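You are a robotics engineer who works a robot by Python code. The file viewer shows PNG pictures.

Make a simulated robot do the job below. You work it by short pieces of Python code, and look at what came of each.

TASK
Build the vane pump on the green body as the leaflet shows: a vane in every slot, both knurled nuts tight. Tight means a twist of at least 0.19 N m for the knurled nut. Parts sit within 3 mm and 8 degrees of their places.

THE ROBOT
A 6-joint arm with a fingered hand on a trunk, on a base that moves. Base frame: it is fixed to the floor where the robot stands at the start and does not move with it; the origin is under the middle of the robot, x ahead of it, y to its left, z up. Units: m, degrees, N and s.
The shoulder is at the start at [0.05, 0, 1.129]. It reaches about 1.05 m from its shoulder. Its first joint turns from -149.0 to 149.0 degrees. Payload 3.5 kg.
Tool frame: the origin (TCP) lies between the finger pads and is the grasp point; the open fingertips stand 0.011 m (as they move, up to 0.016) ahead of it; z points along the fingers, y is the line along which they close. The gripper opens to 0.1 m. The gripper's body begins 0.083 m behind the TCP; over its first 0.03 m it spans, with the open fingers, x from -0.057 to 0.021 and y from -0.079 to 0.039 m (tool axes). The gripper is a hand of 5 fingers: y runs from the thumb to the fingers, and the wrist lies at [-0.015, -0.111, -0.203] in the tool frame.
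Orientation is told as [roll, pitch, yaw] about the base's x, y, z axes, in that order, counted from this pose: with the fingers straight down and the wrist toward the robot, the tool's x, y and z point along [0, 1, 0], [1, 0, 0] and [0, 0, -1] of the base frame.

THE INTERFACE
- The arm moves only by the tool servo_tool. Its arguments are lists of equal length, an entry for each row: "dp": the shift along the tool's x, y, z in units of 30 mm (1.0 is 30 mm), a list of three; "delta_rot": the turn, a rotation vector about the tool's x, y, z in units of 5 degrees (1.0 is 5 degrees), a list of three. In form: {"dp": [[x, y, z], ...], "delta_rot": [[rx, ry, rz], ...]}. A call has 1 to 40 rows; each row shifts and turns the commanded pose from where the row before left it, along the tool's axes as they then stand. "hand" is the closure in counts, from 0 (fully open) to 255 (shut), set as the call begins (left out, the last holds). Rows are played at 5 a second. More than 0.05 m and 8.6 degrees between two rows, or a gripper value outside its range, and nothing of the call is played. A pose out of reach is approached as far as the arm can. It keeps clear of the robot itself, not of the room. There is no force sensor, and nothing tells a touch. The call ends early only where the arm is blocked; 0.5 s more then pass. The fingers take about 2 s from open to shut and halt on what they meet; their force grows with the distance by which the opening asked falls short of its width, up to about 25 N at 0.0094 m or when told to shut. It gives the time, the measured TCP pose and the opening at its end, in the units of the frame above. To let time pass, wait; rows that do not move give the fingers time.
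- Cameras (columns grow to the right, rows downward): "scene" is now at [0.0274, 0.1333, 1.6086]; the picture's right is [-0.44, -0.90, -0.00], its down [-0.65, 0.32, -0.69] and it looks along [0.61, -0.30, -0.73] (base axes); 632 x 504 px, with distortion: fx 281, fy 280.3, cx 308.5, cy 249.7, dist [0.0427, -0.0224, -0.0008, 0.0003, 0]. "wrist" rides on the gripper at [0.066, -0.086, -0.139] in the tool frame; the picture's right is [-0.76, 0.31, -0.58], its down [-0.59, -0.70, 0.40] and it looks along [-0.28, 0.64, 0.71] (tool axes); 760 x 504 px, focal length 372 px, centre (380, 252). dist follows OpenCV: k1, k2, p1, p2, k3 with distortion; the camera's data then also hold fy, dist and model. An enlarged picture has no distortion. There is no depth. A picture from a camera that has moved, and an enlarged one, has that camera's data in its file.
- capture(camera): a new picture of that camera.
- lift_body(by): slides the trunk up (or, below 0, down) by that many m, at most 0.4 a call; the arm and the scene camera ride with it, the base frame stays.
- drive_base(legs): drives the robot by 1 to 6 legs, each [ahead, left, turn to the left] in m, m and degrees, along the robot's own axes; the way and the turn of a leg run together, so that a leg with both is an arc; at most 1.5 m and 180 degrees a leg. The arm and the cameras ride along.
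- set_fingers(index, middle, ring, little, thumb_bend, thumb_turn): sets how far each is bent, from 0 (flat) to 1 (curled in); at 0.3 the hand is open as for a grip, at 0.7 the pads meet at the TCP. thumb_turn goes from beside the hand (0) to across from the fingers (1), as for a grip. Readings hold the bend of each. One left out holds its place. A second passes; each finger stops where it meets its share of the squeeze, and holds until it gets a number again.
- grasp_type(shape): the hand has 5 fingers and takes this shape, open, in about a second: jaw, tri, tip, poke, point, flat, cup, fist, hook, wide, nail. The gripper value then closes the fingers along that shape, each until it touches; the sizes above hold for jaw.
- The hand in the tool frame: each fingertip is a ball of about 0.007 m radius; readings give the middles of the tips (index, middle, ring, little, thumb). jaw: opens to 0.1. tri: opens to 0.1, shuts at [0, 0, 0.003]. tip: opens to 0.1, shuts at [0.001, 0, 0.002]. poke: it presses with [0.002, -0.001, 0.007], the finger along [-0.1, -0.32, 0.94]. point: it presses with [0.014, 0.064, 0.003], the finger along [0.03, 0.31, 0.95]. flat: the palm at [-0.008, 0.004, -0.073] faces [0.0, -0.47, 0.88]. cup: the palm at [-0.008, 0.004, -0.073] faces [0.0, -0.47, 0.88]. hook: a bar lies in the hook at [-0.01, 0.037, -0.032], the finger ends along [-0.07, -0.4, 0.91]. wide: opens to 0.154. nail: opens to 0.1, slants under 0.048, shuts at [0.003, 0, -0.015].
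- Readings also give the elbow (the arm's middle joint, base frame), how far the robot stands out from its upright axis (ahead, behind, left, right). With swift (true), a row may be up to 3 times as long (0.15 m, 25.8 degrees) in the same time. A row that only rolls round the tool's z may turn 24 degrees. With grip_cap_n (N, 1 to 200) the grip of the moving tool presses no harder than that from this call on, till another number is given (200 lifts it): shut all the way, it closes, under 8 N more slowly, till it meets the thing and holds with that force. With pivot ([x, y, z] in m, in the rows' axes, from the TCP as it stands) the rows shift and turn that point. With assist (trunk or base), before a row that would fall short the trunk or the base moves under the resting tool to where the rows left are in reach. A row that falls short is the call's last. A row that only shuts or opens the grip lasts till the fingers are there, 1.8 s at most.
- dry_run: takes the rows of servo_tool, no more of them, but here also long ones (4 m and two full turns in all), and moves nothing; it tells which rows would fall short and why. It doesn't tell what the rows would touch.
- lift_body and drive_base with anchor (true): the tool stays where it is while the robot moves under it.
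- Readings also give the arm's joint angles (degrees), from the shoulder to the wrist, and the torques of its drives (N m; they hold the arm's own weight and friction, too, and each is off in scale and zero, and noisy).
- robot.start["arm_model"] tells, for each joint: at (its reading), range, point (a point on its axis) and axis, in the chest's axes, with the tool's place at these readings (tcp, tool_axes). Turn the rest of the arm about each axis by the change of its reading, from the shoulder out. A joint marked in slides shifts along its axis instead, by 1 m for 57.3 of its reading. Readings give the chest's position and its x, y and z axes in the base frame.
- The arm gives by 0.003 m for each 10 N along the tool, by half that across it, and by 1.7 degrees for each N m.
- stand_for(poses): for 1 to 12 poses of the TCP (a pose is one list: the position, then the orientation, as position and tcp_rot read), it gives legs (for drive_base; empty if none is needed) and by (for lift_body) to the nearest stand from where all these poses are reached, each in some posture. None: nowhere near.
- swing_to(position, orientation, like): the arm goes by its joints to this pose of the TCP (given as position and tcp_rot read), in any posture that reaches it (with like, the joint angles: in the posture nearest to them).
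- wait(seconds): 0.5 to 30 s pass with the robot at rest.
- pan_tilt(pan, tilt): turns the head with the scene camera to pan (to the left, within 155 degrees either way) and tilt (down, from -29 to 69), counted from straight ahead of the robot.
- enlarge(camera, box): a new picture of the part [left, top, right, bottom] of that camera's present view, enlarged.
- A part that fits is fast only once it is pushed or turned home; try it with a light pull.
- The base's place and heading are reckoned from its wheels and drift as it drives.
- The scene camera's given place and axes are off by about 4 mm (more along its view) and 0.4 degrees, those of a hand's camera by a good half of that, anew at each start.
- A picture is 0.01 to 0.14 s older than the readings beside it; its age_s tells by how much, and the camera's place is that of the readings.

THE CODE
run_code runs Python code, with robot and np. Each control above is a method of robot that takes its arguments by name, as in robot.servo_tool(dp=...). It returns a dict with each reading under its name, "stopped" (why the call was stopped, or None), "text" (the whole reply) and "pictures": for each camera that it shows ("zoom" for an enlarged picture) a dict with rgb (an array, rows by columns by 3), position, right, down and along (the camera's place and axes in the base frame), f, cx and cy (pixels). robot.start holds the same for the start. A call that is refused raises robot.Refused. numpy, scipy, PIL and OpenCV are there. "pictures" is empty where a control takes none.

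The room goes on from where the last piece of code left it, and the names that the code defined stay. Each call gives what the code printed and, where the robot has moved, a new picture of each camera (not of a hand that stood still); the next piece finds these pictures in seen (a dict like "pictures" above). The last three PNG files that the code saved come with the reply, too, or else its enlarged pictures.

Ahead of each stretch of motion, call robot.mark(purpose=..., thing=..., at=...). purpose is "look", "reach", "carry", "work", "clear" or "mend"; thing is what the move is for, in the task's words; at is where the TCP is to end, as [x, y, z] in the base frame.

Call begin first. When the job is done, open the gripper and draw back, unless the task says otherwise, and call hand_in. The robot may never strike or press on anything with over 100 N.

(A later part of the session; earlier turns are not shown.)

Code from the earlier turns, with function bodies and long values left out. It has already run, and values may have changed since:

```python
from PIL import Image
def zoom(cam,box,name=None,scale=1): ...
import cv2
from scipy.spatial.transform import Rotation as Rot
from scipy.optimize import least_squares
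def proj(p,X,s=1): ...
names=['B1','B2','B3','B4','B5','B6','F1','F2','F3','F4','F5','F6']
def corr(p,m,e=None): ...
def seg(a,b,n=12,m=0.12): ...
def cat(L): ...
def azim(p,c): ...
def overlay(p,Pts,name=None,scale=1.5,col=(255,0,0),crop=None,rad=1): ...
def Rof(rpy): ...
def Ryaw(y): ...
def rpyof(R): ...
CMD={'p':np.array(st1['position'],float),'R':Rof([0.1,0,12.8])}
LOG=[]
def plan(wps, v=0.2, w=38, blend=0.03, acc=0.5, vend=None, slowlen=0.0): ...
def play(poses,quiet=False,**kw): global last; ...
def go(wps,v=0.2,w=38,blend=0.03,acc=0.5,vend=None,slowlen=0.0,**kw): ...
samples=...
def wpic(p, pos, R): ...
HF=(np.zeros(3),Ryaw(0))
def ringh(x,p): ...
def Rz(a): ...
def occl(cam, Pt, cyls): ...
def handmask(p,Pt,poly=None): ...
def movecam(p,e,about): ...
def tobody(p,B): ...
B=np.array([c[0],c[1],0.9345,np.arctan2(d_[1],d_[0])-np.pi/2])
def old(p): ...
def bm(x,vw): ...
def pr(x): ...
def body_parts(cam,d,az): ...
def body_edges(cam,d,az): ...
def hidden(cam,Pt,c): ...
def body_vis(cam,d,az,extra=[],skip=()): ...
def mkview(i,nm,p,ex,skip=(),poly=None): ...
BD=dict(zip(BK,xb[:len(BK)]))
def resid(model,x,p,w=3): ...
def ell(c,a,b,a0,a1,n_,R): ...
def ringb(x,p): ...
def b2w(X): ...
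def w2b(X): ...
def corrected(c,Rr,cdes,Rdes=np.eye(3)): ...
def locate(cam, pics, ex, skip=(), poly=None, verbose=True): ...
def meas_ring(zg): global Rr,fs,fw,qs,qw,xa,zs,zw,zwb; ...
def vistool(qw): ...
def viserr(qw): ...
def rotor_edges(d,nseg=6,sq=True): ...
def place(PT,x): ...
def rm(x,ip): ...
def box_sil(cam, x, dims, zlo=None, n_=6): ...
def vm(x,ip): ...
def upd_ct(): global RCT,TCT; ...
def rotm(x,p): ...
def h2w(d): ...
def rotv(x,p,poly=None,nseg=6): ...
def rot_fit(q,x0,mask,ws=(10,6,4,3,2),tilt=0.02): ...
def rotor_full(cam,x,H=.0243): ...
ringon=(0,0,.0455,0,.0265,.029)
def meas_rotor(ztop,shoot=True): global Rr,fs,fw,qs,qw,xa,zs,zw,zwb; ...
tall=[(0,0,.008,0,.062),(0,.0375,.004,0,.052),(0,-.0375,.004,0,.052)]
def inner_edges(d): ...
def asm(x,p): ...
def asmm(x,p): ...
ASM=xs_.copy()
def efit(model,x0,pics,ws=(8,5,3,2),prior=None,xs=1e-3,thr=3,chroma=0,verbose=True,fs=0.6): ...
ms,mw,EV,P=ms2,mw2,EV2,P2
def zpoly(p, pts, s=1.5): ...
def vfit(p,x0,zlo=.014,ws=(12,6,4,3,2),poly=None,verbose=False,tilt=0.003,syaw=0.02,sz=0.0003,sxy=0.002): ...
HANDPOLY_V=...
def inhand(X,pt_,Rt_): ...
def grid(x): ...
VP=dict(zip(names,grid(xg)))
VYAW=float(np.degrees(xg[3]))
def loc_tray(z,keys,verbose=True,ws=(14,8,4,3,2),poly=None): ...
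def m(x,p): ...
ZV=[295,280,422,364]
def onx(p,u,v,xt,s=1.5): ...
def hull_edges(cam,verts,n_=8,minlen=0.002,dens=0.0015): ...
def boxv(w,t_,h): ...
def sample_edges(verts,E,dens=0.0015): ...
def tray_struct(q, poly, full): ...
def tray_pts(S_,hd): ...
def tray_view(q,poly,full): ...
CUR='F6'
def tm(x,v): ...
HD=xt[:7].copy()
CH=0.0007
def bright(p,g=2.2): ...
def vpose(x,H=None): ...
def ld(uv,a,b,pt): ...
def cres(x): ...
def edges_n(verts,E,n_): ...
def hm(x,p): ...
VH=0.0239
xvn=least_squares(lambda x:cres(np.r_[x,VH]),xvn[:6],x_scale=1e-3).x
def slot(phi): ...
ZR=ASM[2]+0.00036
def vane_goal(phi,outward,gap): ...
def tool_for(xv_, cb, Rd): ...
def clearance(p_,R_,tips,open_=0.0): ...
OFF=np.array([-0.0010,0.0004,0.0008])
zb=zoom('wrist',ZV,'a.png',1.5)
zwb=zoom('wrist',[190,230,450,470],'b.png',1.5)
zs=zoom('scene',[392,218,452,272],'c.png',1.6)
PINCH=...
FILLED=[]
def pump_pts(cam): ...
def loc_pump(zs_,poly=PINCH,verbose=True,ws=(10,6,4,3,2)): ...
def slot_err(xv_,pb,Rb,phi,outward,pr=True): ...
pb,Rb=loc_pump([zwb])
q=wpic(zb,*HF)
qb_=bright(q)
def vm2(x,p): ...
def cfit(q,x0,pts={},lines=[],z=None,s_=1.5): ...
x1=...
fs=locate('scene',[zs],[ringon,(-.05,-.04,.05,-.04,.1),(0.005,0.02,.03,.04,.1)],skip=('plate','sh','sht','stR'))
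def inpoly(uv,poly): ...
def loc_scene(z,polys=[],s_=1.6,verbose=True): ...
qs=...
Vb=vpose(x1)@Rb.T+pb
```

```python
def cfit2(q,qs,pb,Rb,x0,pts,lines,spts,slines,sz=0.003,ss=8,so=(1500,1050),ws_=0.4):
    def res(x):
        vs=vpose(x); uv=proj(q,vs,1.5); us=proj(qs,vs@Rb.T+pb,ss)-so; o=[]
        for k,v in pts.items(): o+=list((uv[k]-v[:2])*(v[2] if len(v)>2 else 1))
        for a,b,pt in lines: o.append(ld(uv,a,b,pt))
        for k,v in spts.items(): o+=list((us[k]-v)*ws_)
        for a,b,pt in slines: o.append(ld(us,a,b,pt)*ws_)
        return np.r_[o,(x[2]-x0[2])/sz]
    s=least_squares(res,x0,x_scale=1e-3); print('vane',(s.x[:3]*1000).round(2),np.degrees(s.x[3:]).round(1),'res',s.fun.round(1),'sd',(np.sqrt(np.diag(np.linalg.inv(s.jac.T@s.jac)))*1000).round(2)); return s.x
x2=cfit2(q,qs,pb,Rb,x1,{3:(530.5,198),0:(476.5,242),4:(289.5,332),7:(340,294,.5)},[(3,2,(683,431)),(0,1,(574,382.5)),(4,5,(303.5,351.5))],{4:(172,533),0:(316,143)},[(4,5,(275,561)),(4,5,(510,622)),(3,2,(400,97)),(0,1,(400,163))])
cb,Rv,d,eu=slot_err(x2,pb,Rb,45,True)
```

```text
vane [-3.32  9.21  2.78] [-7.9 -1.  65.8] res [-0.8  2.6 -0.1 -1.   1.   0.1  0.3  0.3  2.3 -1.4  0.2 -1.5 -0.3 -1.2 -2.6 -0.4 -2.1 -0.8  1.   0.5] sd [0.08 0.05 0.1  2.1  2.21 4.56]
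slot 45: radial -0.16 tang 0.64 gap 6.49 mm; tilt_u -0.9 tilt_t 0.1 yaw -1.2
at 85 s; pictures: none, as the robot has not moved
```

```python
xv_=x1+(x2-x1)*0.8
cb,Rv,d,eu=slot_err(xv_,pb,Rb,45,True)
cg,Rd=vane_goal(45,True,0.0012)
pn,Rn=corrected(cb,Rv,cg,Rd); print((pn-CMD['p'])*1000,rpyof(Rn))
r=go([(pn,Rn)],v=0.015,acc=0.04); print(r['fingertips'])
zb=zoom('wrist',ZV); zwb=zoom('wrist',[190,230,450,470]); zs=zoom('scene',[392,218,452,272])
pb,Rb=loc_pump([zwb]); cb,Rv,d,eu=slot_err(xv_,pb,Rb,45,True)
q=wpic(zb,*HF); EV_=[(0,1),(1,2),(2,3),(3,0),(0,4),(3,7),(4,7),(4,5),(1,5)]
overlay(bright(q),edges_n(vpose(xv_),EV_,8)[0],'a.png',scale=3,crop=(480,300,1620,1000))
qs=loc_scene(zs,[[(330,0),(330,335),(420,345),(540,310),(535,240),(660,0)],[(535,240),(330,806),(1011,806),(1011,0),(660,0)]])
overlay(bright(qs),[edges_n(vpose(xv_)@Rb.T+pb,EV_,8)[0],loc_scene.pts],'b.png',scale=8,crop=(1500,1050,2400,1950))
```

```text
slot 45: radial -0.19 tang 0.48 gap 6.14 mm; tilt_u -0.8 tilt_t 0.0 yaw -1.2
[ 0.8996 -0.267  -5.0393] [  2.411    7.7924 -11.5497]
t=85.8 rows=4 pos=[0.6666, -0.1864, 0.9814] rot=[2.0, 7.7, -11.7] err_mm=[-1.1  0.9  0.4] err_deg=[-0.42 -0.01 -0.09] w=0.0 stop=None
   q=[53.3, 96.9, 0.0, 4.6, 16.0, -72.2, -29.7] tq=[0.63, 21.59, 0.11, 2.58, 0.49, 0.86, -0.03] chestz=1.1292
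[[0.0062, 0.0046, 0.0016], [-0.0109, 0.0649, -0.0014], [-0.0295, 0.0534, -0.0037], [-0.0422, 0.0442, -0.0219], [0.0117, -0.0086, 0.0021]]
n [241] med 0.37 x*1e3 [ 0.8  -0.26 -0.23 -7.85 -2.03 -2.07] sd*1e3 [0.05 0.08 0.14 1.05 0.91 1.74]
slot 45: radial 0.74 tang -0.51 gap 0.20 mm; tilt_u -0.1 tilt_t 0.3 yaw -0.2
n [181] med 0.23 x*1e3 [ 0.31  0.33  0.44 -0.58 -0.39  0.27] sd*1e3 [0.38 0.43 0.54 1.56 1.03 1.75]
at 86 s; pictures: scene, wrist, a.png, b.png
```

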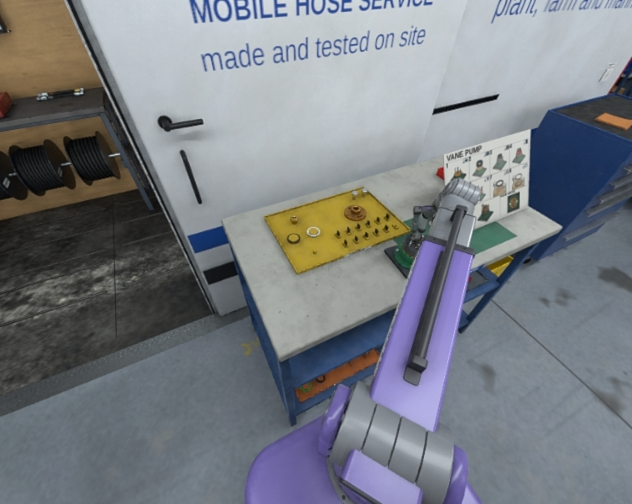

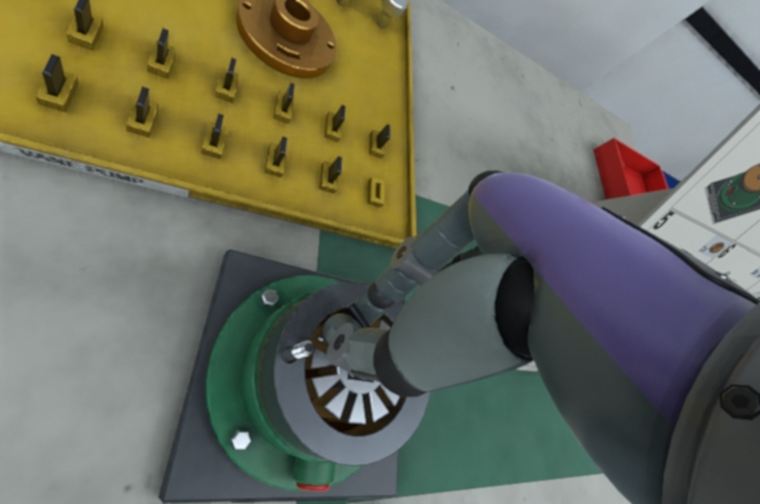

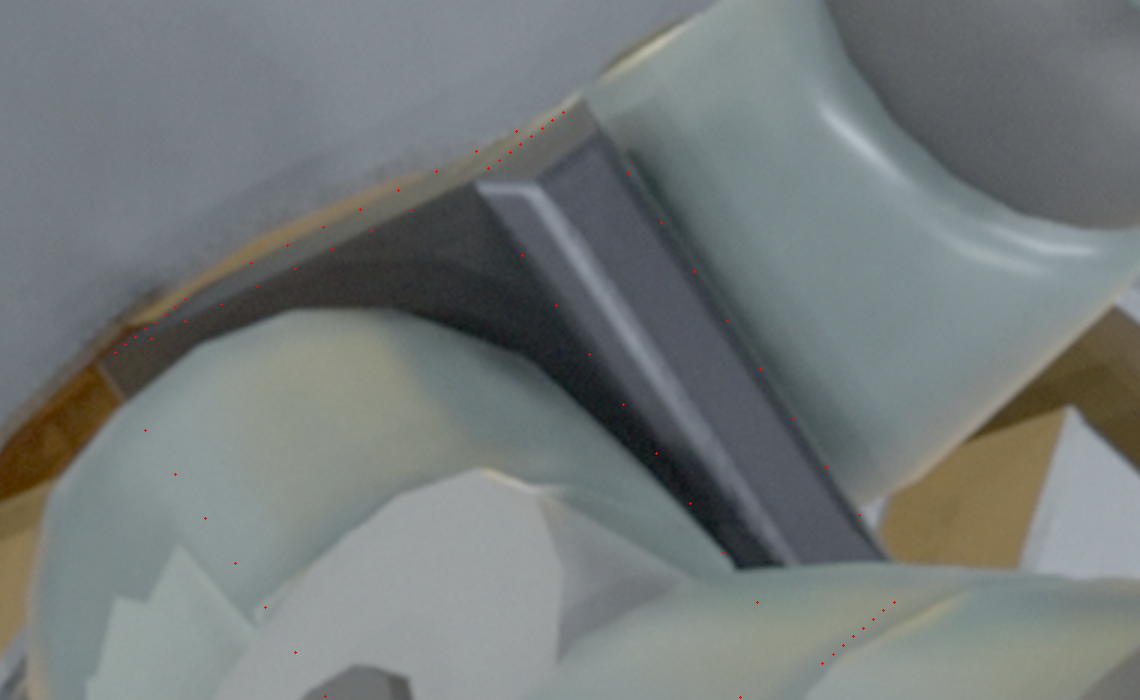

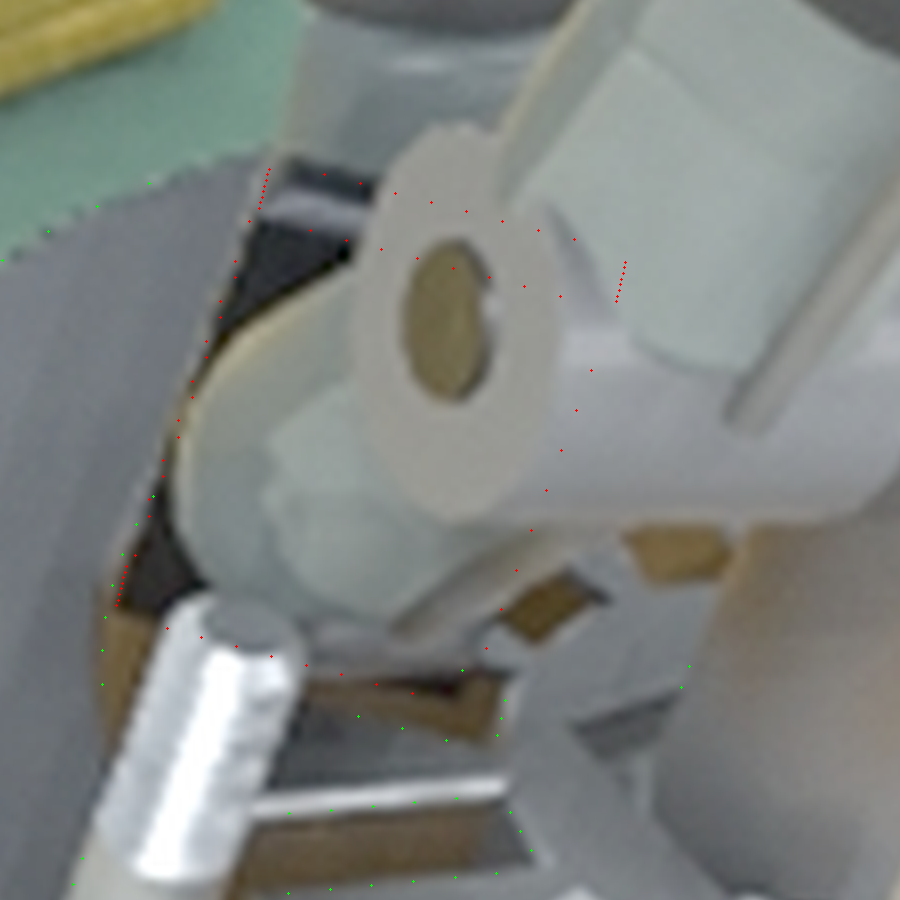

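```python
AM=robot.start['arm_model']; AT=np.array(AM['at']); PTS=np.array(AM['point']); AX=np.array(AM['axis']); JI=[0,1,3,4,5,6]
CHP=np.array([0.1103,0.1568,1.1290]); CHR=Rz(np.radians(12.77))
def FK(q6):
    p=np.array(AM['tcp'],float); R=np.array(AM['tool_axes']).T
    for j,qv in reversed(list(zip(JI,q6))):
        d=qv-AT[j]; a=AX[j]/np.linalg.norm(AX[j])
        if j==3: p=p+a*d/57.3
        else: Q=Rot.from_rotvec(a*np.radians(d)).as_matrix(); p=PTS[j]+Q@(p-PTS[j]); R=Q@R
    return CHP+CHR@p,CHR@R
def perr(a,b): return np.r_[(a[0]-b[0])*1000,np.degrees(Rot.from_matrix(a[1]@b[1].T).as_rotvec())]
def IK(p,R,q0): return least_squares(lambda q_:perr(FK(q_),(p,R)),q0).x
prev=None
for L in LOG:
    qr=np.array(L[4])[JI]; qc=IK(L[0],L[1],qr); qm=IK(np.array(L[2]),Rof(L[3]),qr)
    print('dq',np.zeros(6) if prev is None else (qc-prev).round(2),' read-cmd',(qr-qc).round(2),' tcp-cmd',(qm-qc).round(2)); prev=qc
```

```text
dq [0. 0. 0. 0. 0. 0.]  read-cmd [ 0.03  0.15 -0.13 -0.09 -0.27  0.15]  tcp-cmd [-0.02  0.12 -0.11 -0.1  -0.2   0.1 ]
dq [ 0.01 -4.08  0.05  0.83  3.86 -1.55]  read-cmd [ 0.03  0.22 -0.08 -0.02 -0.24  0.11]  tcp-cmd [ 0.06  0.11  0.    0.15 -0.2  -0.12]
dq [0. 0. 0. 0. 0. 0.]  read-cmd [ 0.03  0.22 -0.08 -0.02 -0.24  0.11]  tcp-cmd [ 0.02  0.08  0.03  0.07 -0.12  0.02]
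dq [ 33.88  11.06  -9.3   10.99 -21.71 -22.42]  read-cmd [ 0.05  0.16 -0.08 -0.01 -0.13  0.13]  tcp-cmd [ 0.02  0.07 -0.02 -0.02 -0.04  0.06]
dq [-0.29 -0.92  0.15 -0.33  0.45 -1.12]  read-cmd [-0.17  0.28 -0.02 -0.28 -0.18  0.55]  tcp-cmd [-0.17  0.07  0.02 -0.16  0.04  0.47]
dq [ 0.11 -0.15 -0.08  0.09  0.09 -0.5 ]  read-cmd [ 0.02  0.13 -0.04  0.23  0.03  0.04]  tcp-cmd [ 0.05  0.03 -0.06  0.3   0.08 -0.17]
dq [-0.   -1.01 -0.08  0.12  0.87 -0.52]  read-cmd [-0.08  0.13 -0.07 -0.09  0.16  0.06]  tcp-cmd [ 0.02  0.05 -0.14 -0.14  0.17 -0.14]
dq [-0.2  -4.04 -0.36  0.12  4.2  -2.35]  read-cmd [ 0.02  0.17 -0.01 -0.01 -0.34  0.1 ]  tcp-cmd [-0.1   0.04  0.08 -0.13 -0.2   0.25]
dq [-0.06 -0.09  0.03 -0.01  0.1   0.01]  read-cmd [ 0.08  0.25 -0.04 -0.1  -0.34  0.19]  tcp-cmd [-0.05  0.11  0.05 -0.13 -0.28  0.24]
dq [ 0.46  6.41  0.59  0.39 -6.49  3.55]  read-cmd [-0.09  0.24 -0.12 -0.29 -0.05  0.14]  tcp-cmd [ 0.02  0.11 -0.16 -0.21  0.02  0.04]
dq [-26.74  -8.19  12.36  -6.98  16.3   14.77]  read-cmd [ 0.05  0.23 -0.18 -0.11  0.05  0.07]  tcp-cmd [-0.03  0.09 -0.17 -0.34  0.17  0.2 ]
dq [-0.12 -2.81  0.02  0.58  2.62 -1.18]  read-cmd [ 0.07  0.14 -0.2  -0.09  0.13  0.05]  tcp-cmd [-0.03  0.16 -0.13 -0.37  0.11  0.25]
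dq [0. 0. 0. 0. 0. 0.]  read-cmd [ 0.07  0.14 -0.2  -0.09  0.13  0.05]  tcp-cmd [-0.05  0.17 -0.11 -0.31  0.05  0.29]
dq [ 26.89  11.18 -12.65   6.03 -18.57 -12.61]  read-cmd [ 0.08  0.16 -0.05 -0.02 -0.2   0.06]  tcp-cmd [ 0.01  0.07 -0.02  0.06 -0.15  0.03]
dq [ 0.01 -0.46 -0.08  0.22  0.49  1.04]  read-cmd [-0.03  0.11 -0.07 -0.14  0.02  0.12]  tcp-cmd [-0.07  0.11 -0.06 -0.01 -0.06  0.24]
dq [ 0.08 -3.33 -0.09  0.62  2.17 -2.44]  read-cmd [-0.01  0.15 -0.19 -0.06  0.25  0.25]  tcp-cmd [-0.07  0.   -0.13 -0.15  0.29  0.18]
dq [ 0.06 -1.04  0.04  0.17  0.61 -0.78]  read-cmd [ 0.13  0.09 -0.13  0.17  0.14 -0.27]  tcp-cmd [ 0.13  0.02 -0.12  0.21  0.16 -0.24]
dq [-0.17  4.6   0.13 -0.97 -3.07  2.02]  read-cmd [-0.    0.2  -0.05 -0.06  0.21 -0.09]  tcp-cmd [-0.02  0.1  -0.   -0.06  0.34  0.06]
dq [-21.92  -9.14   6.22 -61.27   8.48 114.62]  read-cmd [-0.08  0.04  0.02  0.01 -0.07 -0.01]  tcp-cmd [-0.04  0.04  0.01  0.09  0.1  -0.08]
dq [ 0.19 -2.04 -0.02 -0.36  1.84  0.96]  read-cmd [ 0.02  0.08 -0.06  0.07 -0.01 -0.17]  tcp-cmd [ 0.03 -0.04 -0.01  0.19  0.15 -0.13]
dq [0. 0. 0. 0. 0. 0.]  read-cmd [ 0.02  0.08 -0.06  0.07 -0.01 -0.17]  tcp-cmd [ 0.02 -0.02 -0.05  0.19  0.13 -0.14]
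dq [0. 0. 0. 0. 0. 0.]  read-cmd [ 0.02  0.08 -0.06  0.07 -0.01 -0.17]  tcp-cmd [ 0.02 -0.02 -0.05  0.19  0.13 -0.14]
dq [0. 0. 0. 0. 0. 0.]  read-cmd [ 0.02  0.08 -0.06  0.07 -0.01 -0.17]  tcp-cmd [ 0.02 -0.02 -0.05  0.19  0.13 -0.14]
dq [ 0.11  0.06 -0.23  0.05  0.01 -0.14]  read-cmd [ 0.02  0.12 -0.03  0.12 -0.03 -0.13]  tcp-cmd [ 0.03 -0.08 -0.09  0.18  0.18 -0.11]
dq [ 0.    2.58 -0.01  0.53 -2.2  -1.43]  read-cmd [ 0.01  0.04 -0.12  0.1  -0.02 -0.2 ]  tcp-cmd [ 0.05  0.   -0.09  0.2   0.11 -0.16]
dq [ 16.45   6.47  -6.34  46.6   -2.1  -87.02]  read-cmd [ 0.16  0.17 -0.08  0.19 -0.12 -0.28]  tcp-cmd [ 0.1   0.05  0.01  0.17 -0.06 -0.18]
dq [ 0.09 -0.49  0.26  0.52 -0.66 -1.21]  read-cmd [-0.03  0.06 -0.04 -0.23  0.14 -0.07]  tcp-cmd [-0.13  0.08 -0.14 -0.37  0.24  0.13]
at 86 s; pictures: none, as the robot has not moved
```

```python
a=slot(45)[1]+B[3]
corr_=Rz(a)@np.array([-0.0005,0.0004,0])
p1=CMD['p']+corr_
r=play([(p1,CMD['R']),(p1,CMD['R'])]+[(p1+[0,0,-0.001*k],CMD['R']) for k in (1,2,3)]); print(r['fingertips'])
zb=zoom('wrist',ZV); zwb=zoom('wrist',[190,230,450,470]); zs=zoom('scene',[392,218,452,272])
pb,Rb=loc_pump([zwb]); cb,Rv,d,eu=slot_err(xv_,pb,Rb,45,True)
q=wpic(zb,*HF)
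overlay(bright(q),edges_n(vpose(xv_),EV_,8)[0],'a.png',scale=3,crop=(480,300,1620,1000))
```

```text
t=87.1 rows=5 pos=[0.6677, -0.1864, 0.9771] rot=[2.1, 7.7, -11.7] err_mm=[ 0.6  1.  -0.9] err_deg=[-0.32 -0.03 -0.11] w=0.0 stop=None
   q=[53.3, 96.6, 0.0, 4.5, 16.1, -71.9, -29.8] tq=[0.45, 21.55, 0.8, 1.87, 0.41, 0.88, -0.03] chestz=1.1292
[[0.0062, 0.0046, 0.0016], [-0.0109, 0.0649, -0.0014], [-0.0295, 0.0534, -0.0037], [-0.0422, 0.0442, -0.0219], [0.0117, -0.0086, 0.0021]]
n [225] med 0.34 x*1e3 [ 1.37  0.07  0.03 -8.67 -2.2  -1.49] sd*1e3 [0.05 0.08 0.14 1.09 0.93 1.78]
slot 45: radial 0.86 tang -0.29 gap -2.54 mm; tilt_u -0.1 tilt_t 0.3 yaw -0.2
at 87 s; pictures: scene, wrist, a.png
```

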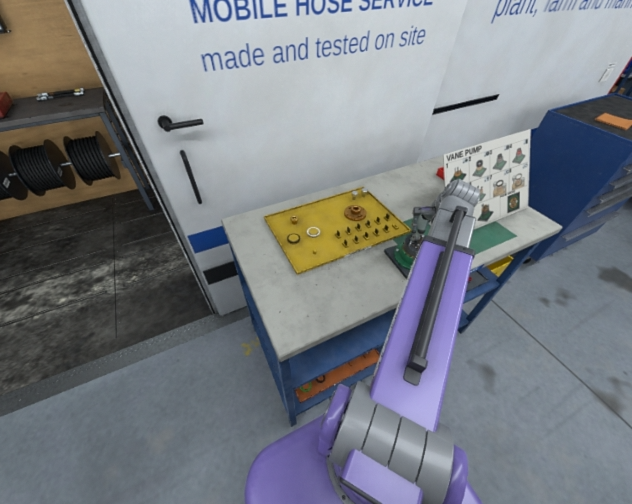

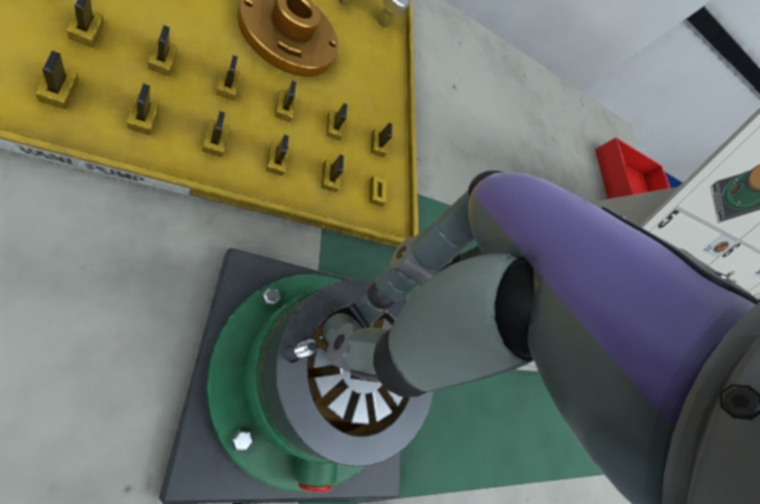

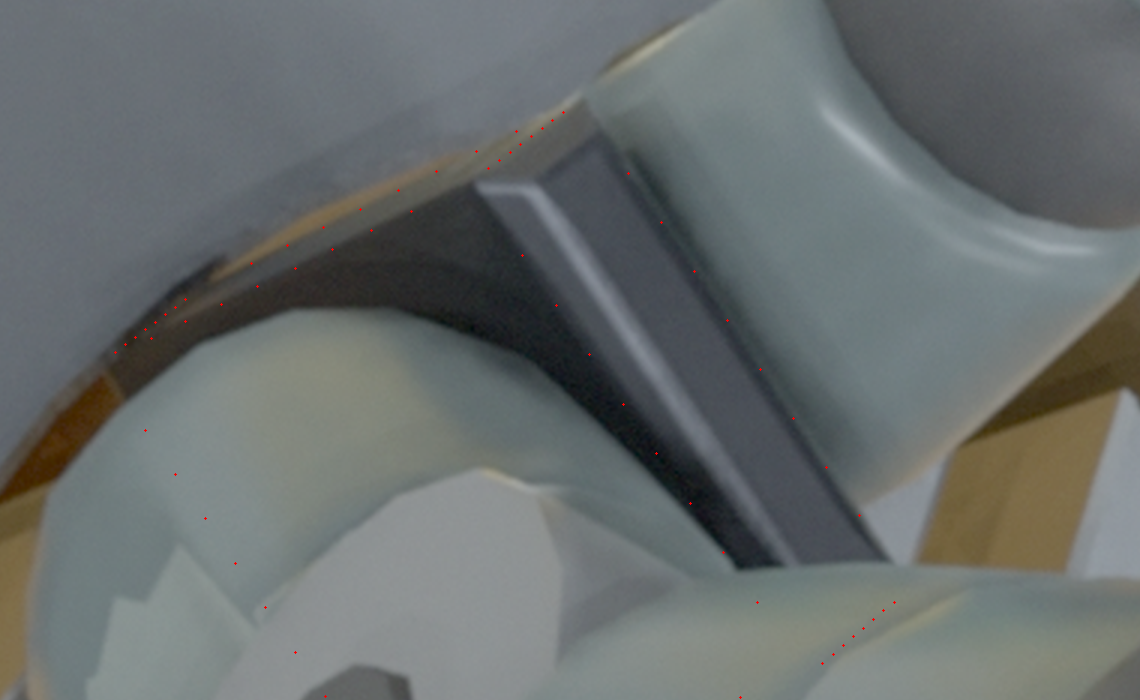

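```python
p1=CMD['p']+Rz(a)@np.array([-0.0005,0.0001,-0.0042])
r=go([(p1,CMD['R'])],v=0.012,acc=0.05)
robot.mark(purpose='clear',thing='vane',at=list(p1+[0,0,0.03]))
r=robot.set_fingers(index=0.65,thumb_bend=0.65); print(r['fingertips'],r['bend'])
zb=zoom('wrist',ZV,'a.png',1.5); zs=zoom('scene',[392,218,452,272],'b.png',1.6)
```

```text
t=88.0 rows=3 pos=[0.6663, -0.1871, 0.9737] rot=[2.1, 7.7, -11.7] err_mm=[-0.4  0.7 -0.1] err_deg=[-0.32 -0.03 -0.11] w=0.0 stop=None
   q=[53.4, 96.2, 0.0, 4.5, 16.2, -71.5, -30.0] tq=[0.6, 21.22, 0.21, 2.47, 0.48, 0.86, -0.07] chestz=1.1292
[[0.0061, 0.0113, 0.0027], [-0.0111, 0.0815, -0.0051], [-0.0289, 0.0682, -0.0057], [-0.0459, 0.0563, -0.0235], [0.0059, -0.0208, 0.005]] [0.67, 0.15, 0.23, 0.28, 0.4, 0.97]
at 89 s; pictures: scene, wrist, a.png, b.png
```

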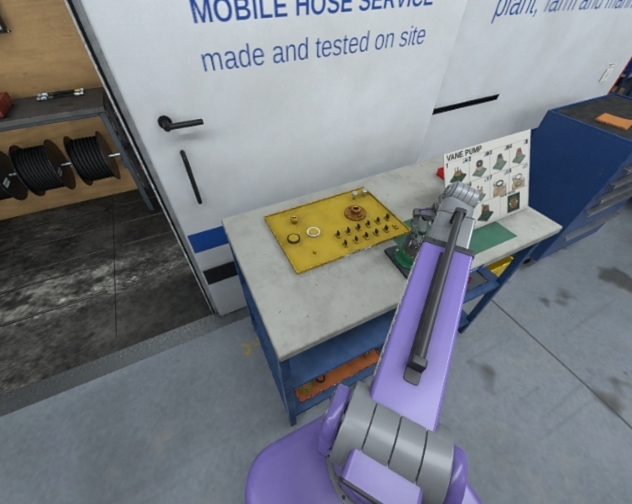

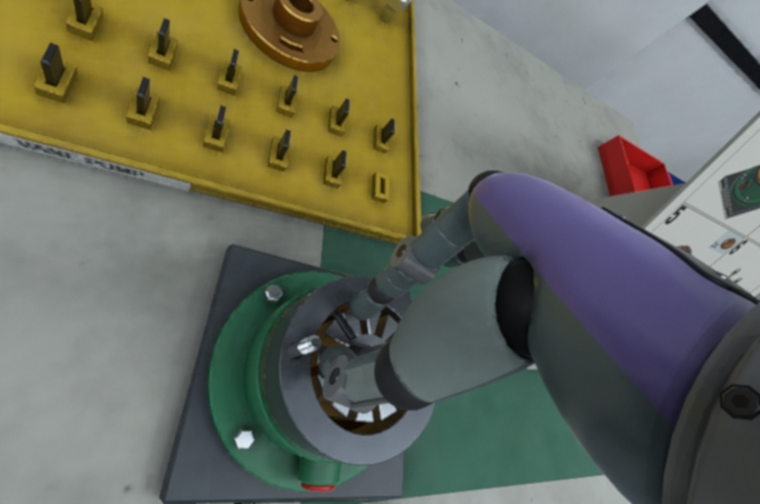

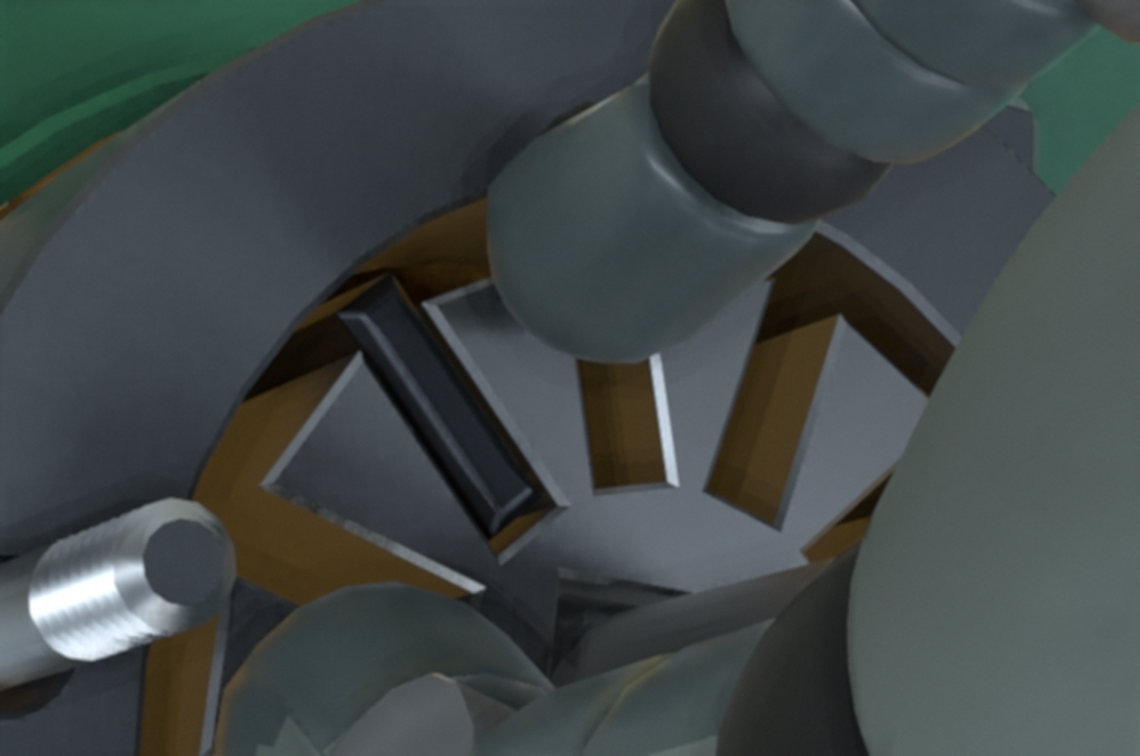

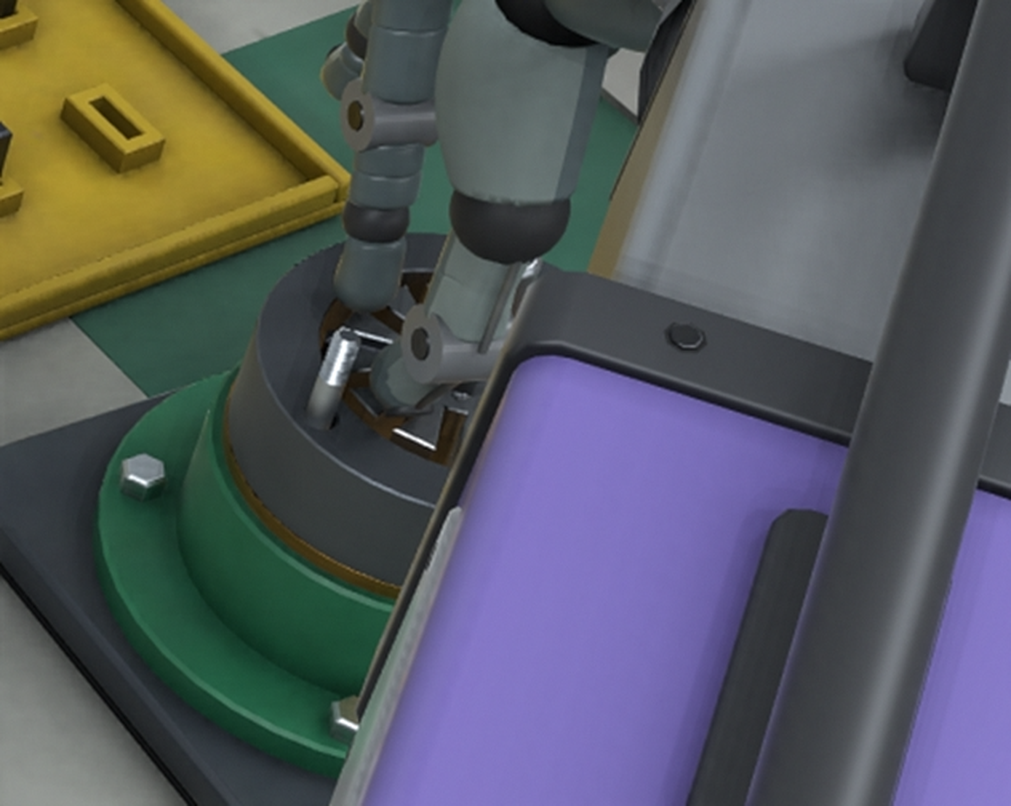

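```python
FILLED.append(45); LEFT=[k for k in names if k!='F6']
OFF_T=np.array([-0.0012,0.0002,0.0004]); OFF_B=np.array([-0.0006,0.0003,0.0009])
GH=np.array([0.0015,0.0063,0.0008])
def loc_tray2(z,verbose=False):
    p0=CMD['p']+OFF_T; q0=wpic(z,p0,CMD['R']); S_,mk_=tray_view(q0,HANDPOLY_V,[k for k in LEFT if k!=CUR]); Pt,T=tray_pts(S_,HD); Pt,T=Pt[mk_],T[mk_]
    e=efit(lambda x,_:(movecam(q0,x,p0),Pt,T),np.zeros(6),[0],ws=(7,4,3,2),thr=2,prior=lambda x:x/np.array([.001]*3+[.003]*3),verbose=verbose)
    loc_tray2.pts=Pt; loc_tray2.q=movecam(q0,e,p0); pt_=p0+e[:3]; Rt_=Rot.from_rotvec(e[3:]).as_matrix()@CMD['R']
    h=inhand(VP[CUR],pt_,Rt_); print('tray fit n',efit.n,'med %.2f'%efit.med,'sdz %.2f'%(efit.sd[2]*1e3),'off',((pt_-CMD['p'])*1e3).round(2),CUR,'in hand',(h*1e3).round(2)); return h
def reach_vane(k,**kw):
    global CUR; CUR=k; yaw=VYAW-90
    tgt=VP[k]-Rz(np.radians(yaw))@GH-OFF_T; p0=CMD['p'].copy()
    robot.mark(purpose='reach',thing='vane',at=list(tgt))
    dirv=(tgt-p0)*[1,1,0]; dirv/=np.linalg.norm(dirv)
    top=np.r_[p0[:2],1.022]
    ps=plan([(top,CMD['R']),(np.r_[(p0+dirv*0.06)[:2],1.022],CMD['yaw']+(yaw-CMD['yaw'])*0.35),(tgt+[0,0,0.05],yaw),(tgt,yaw)],v=0.2,w=42,acc=0.4,blend=[0.012,0.03,0.025],vend=0.04,slowlen=0.012)
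    return play(ps,**kw)
r=robot.set_fingers(index=0.63,thumb_bend=0.67); print(r['fingertips'],r['bend'])
r=reach_vane('F5',grip_cap_n=7); print(r['fingertips'])
za=zoom('wrist',[30,230,430,504]); h=loc_tray2(za); overlay(loc_tray2.q,loc_tray2.pts,'b.png'); zb=zoom('wrist',ZV,'a.png',1.5)
```

```text
[[0.0053, 0.013, 0.0034], [-0.0111, 0.0815, -0.0051], [-0.0297, 0.0761, -0.011], [-0.0474, 0.0637, -0.0292], [0.006, -0.0105, 0.0008]] [0.67, 0.15, 0.15, 0.14, 0.43, 0.98]
t=93.9 rows=14 pos=[0.798, -0.1628, 0.9075] rot=[-0.1, -0.2, -77.0] err_mm=[0.2 0.5 0.6] err_deg=[-0.22  0.05  0.14] w=0.0136 stop=None
   q=[33.4, 88.4, 0.0, 9.2, -32.5, -69.2, 62.9] tq=[0.47, 24.46, 0.31, -1.17, -0.52, 0.59, -0.05] chestz=1.1292
[[0.0065, 0.0155, 0.0036], [-0.0111, 0.0815, -0.0051], [-0.0297, 0.0761, -0.011], [-0.0474, 0.0637, -0.0292], [0.0067, -0.0144, 0.002]]
tray fit n [194] med 0.31 sdz 0.12 off [-1.21  0.41  0.38] F5 in hand [1.73 6.26 0.84]
at 94 s; pictures: scene, wrist, b.png, a.png
```

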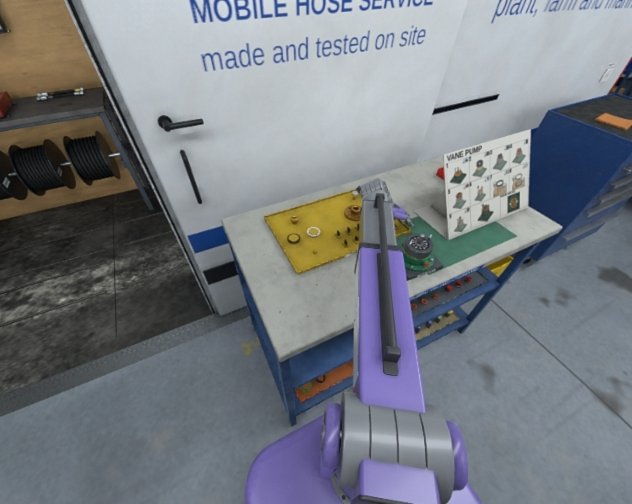

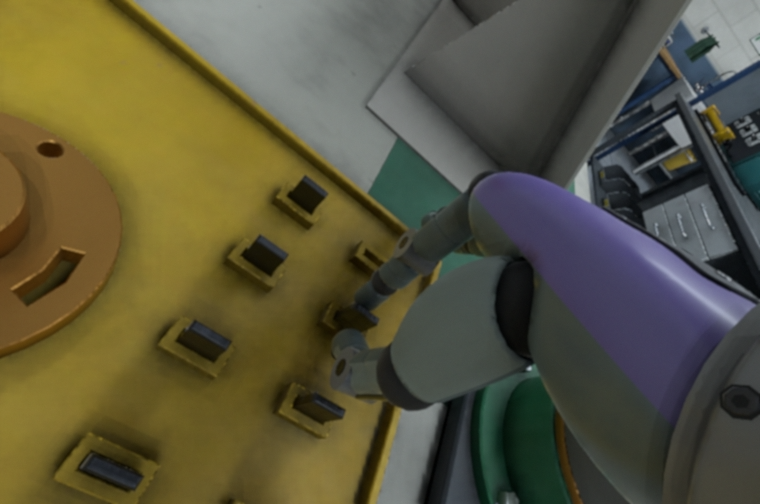

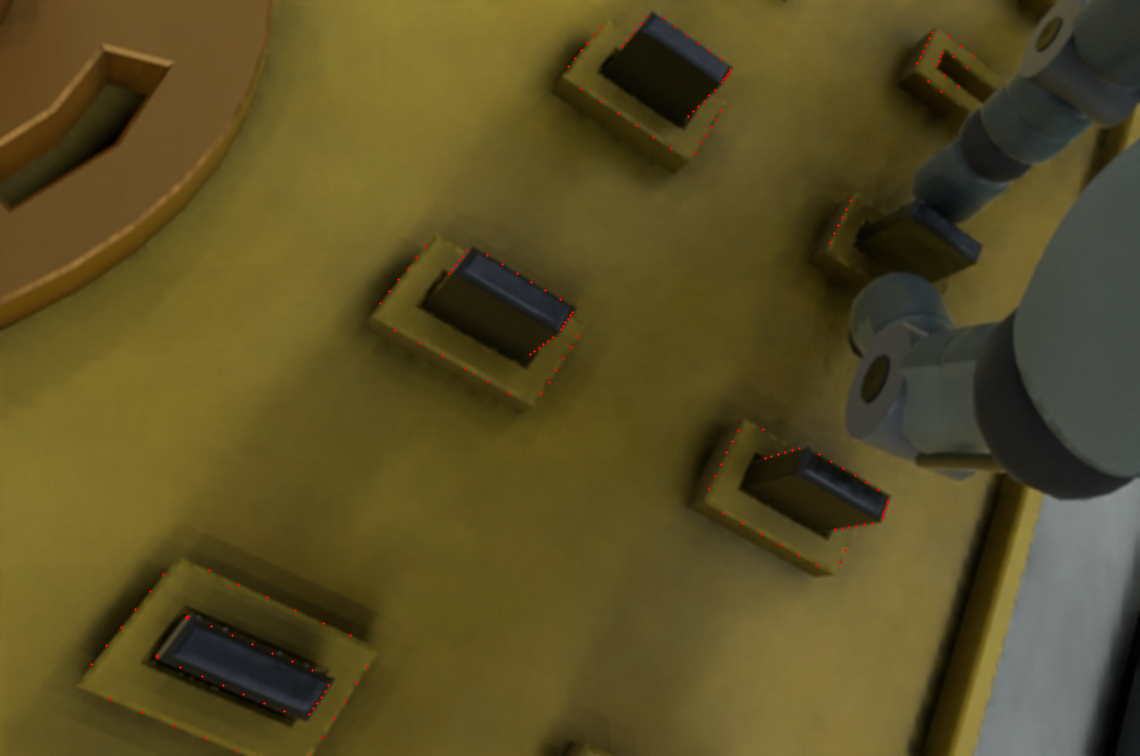

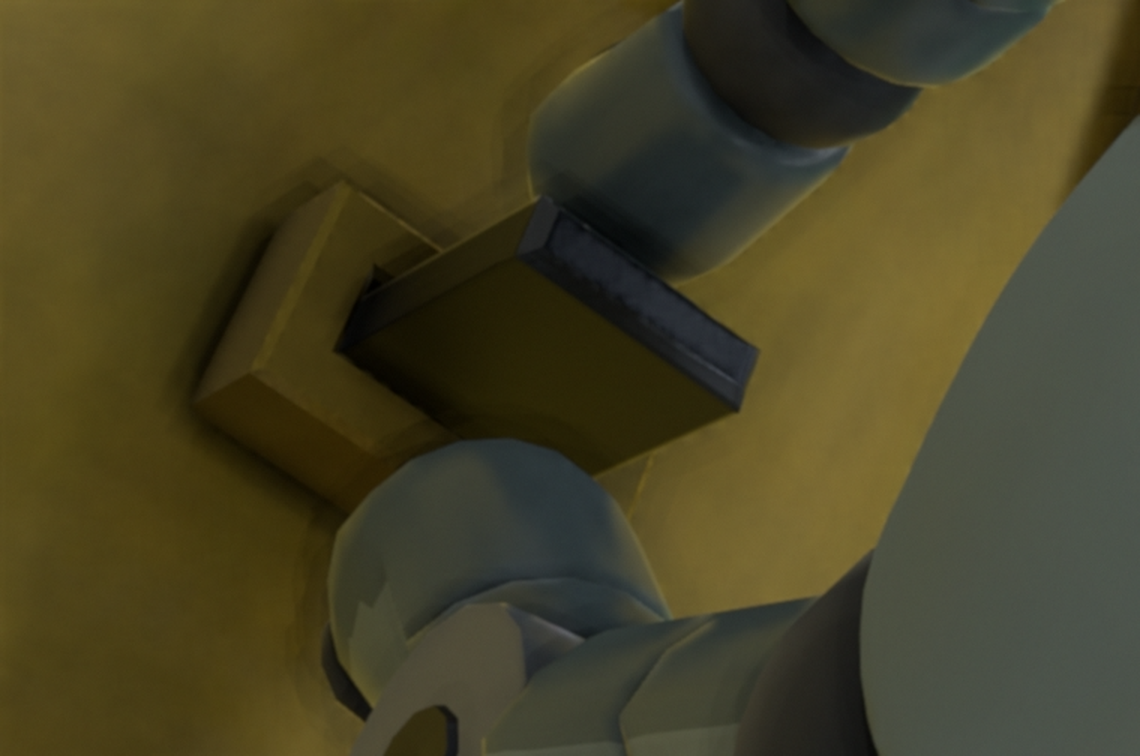

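```python
r=robot.set_fingers(index=0.685,thumb_bend=0.722); print(r['time_s'],r['grip_width'],r['fingertips'],r['bend'])
zb=zoom('wrist',ZV,'a.png',1.5); zf=zoom('wrist',[280,260,480,430],'b.png',1.5)
```

```text
95.3 0.0033 [[0.006, 0.0097, 0.0033], [-0.0111, 0.0815, -0.0051], [-0.0297, 0.0761, -0.011], [-0.0474, 0.0637, -0.0292], [0.006, -0.0088, 0.0014]] [0.68, 0.15, 0.15, 0.14, 0.42, 0.98]
at 95 s; pictures: scene, wrist, a.png, b.png
```

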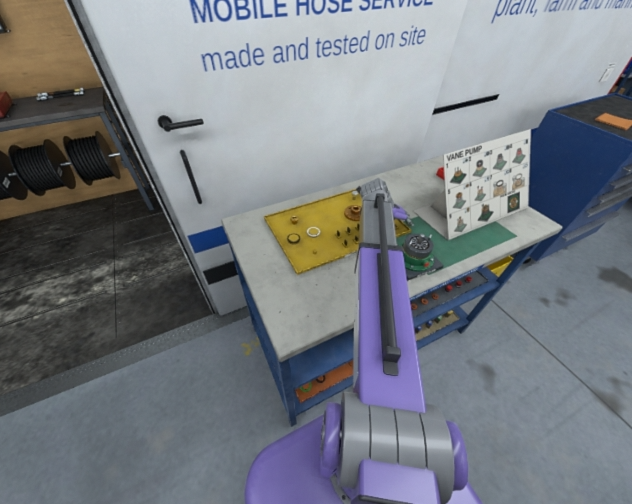

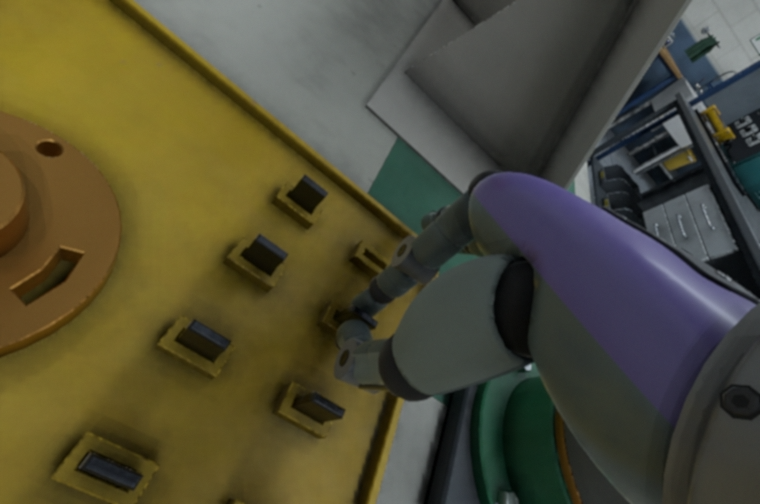

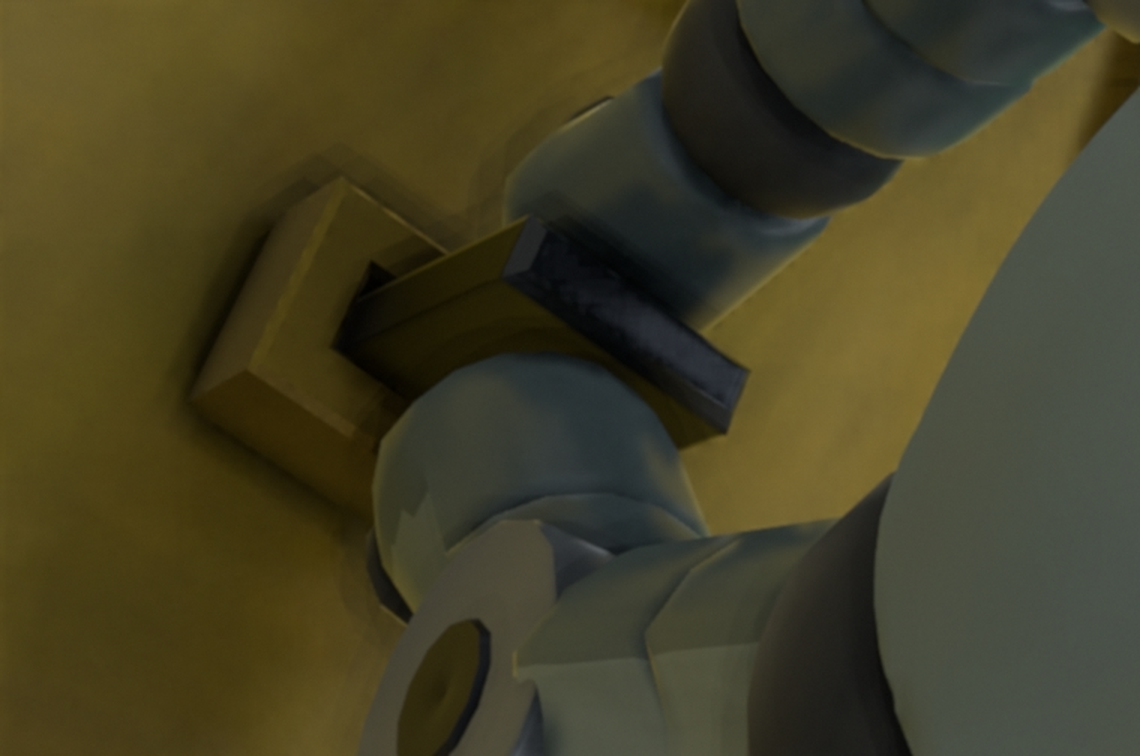

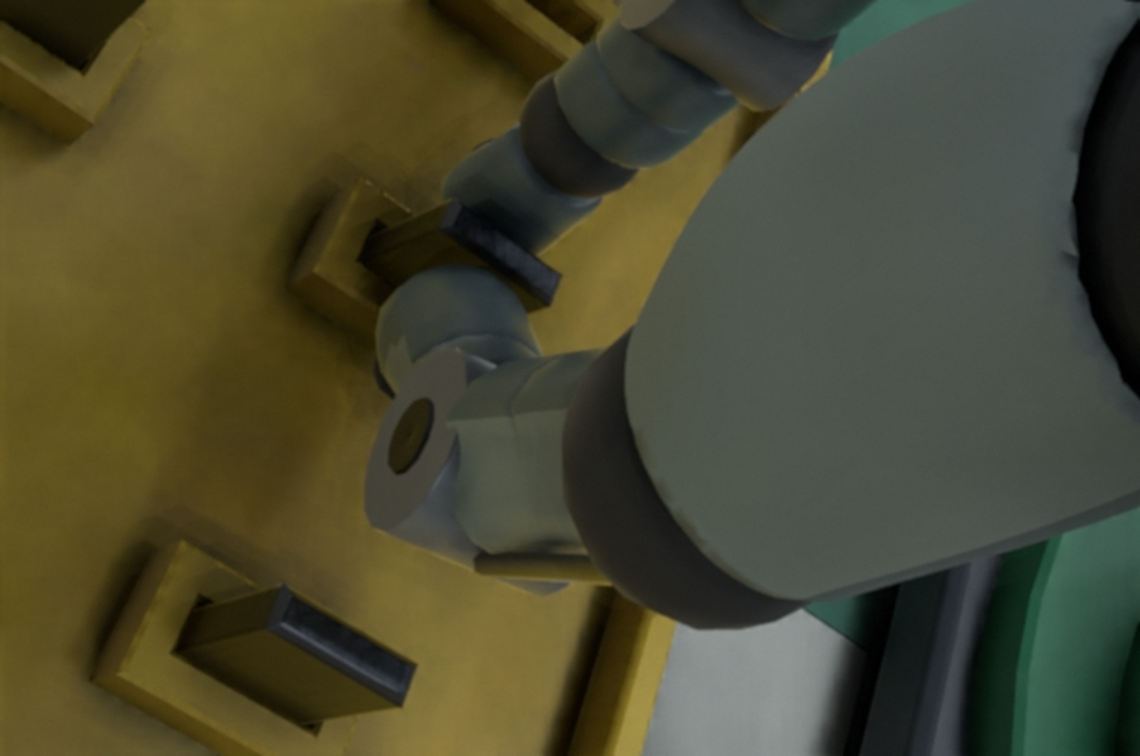

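```python
zpick=zb; hz=h[2]
robot.mark(purpose='carry',thing='vane into a rotor slot',at=list(b2w(slot(15)[0]+[0,0,0.04])))
r=go([(CMD['p']+[0,0,0.03],VYAW-90)],v=0.06,acc=0.15); print(r['fingertips'],r['bend'])
zb=zoom('wrist',ZV); q=wpic(zb,*HF)
Image.fromarray(bright(q)['rgb']).resize((1140,756),Image.LANCZOS).save('a.png')
```

```text
t=97.0 rows=5 pos=[0.7981, -0.1624, 0.937] rot=[-0.1, -0.1, -77.0] err_mm=[0.3 0.9 0.1] err_deg=[-0.12  0.08  0.14] w=0.0034 stop=None
   q=[33.4, 91.1, 0.0, 9.2, -32.0, -71.5, 61.4] tq=[-0.14, 25.3, 0.61, -0.11, -0.68, 0.55, -0.05] chestz=1.1292
[[0.006, 0.0097, 0.0033], [-0.0111, 0.0815, -0.0051], [-0.0297, 0.0761, -0.011], [-0.0474, 0.0637, -0.0292], [0.0061, -0.0082, 0.0012]] [0.68, 0.15, 0.15, 0.14, 0.42, 0.99]
at 97 s; pictures: scene, wrist, a.png
```

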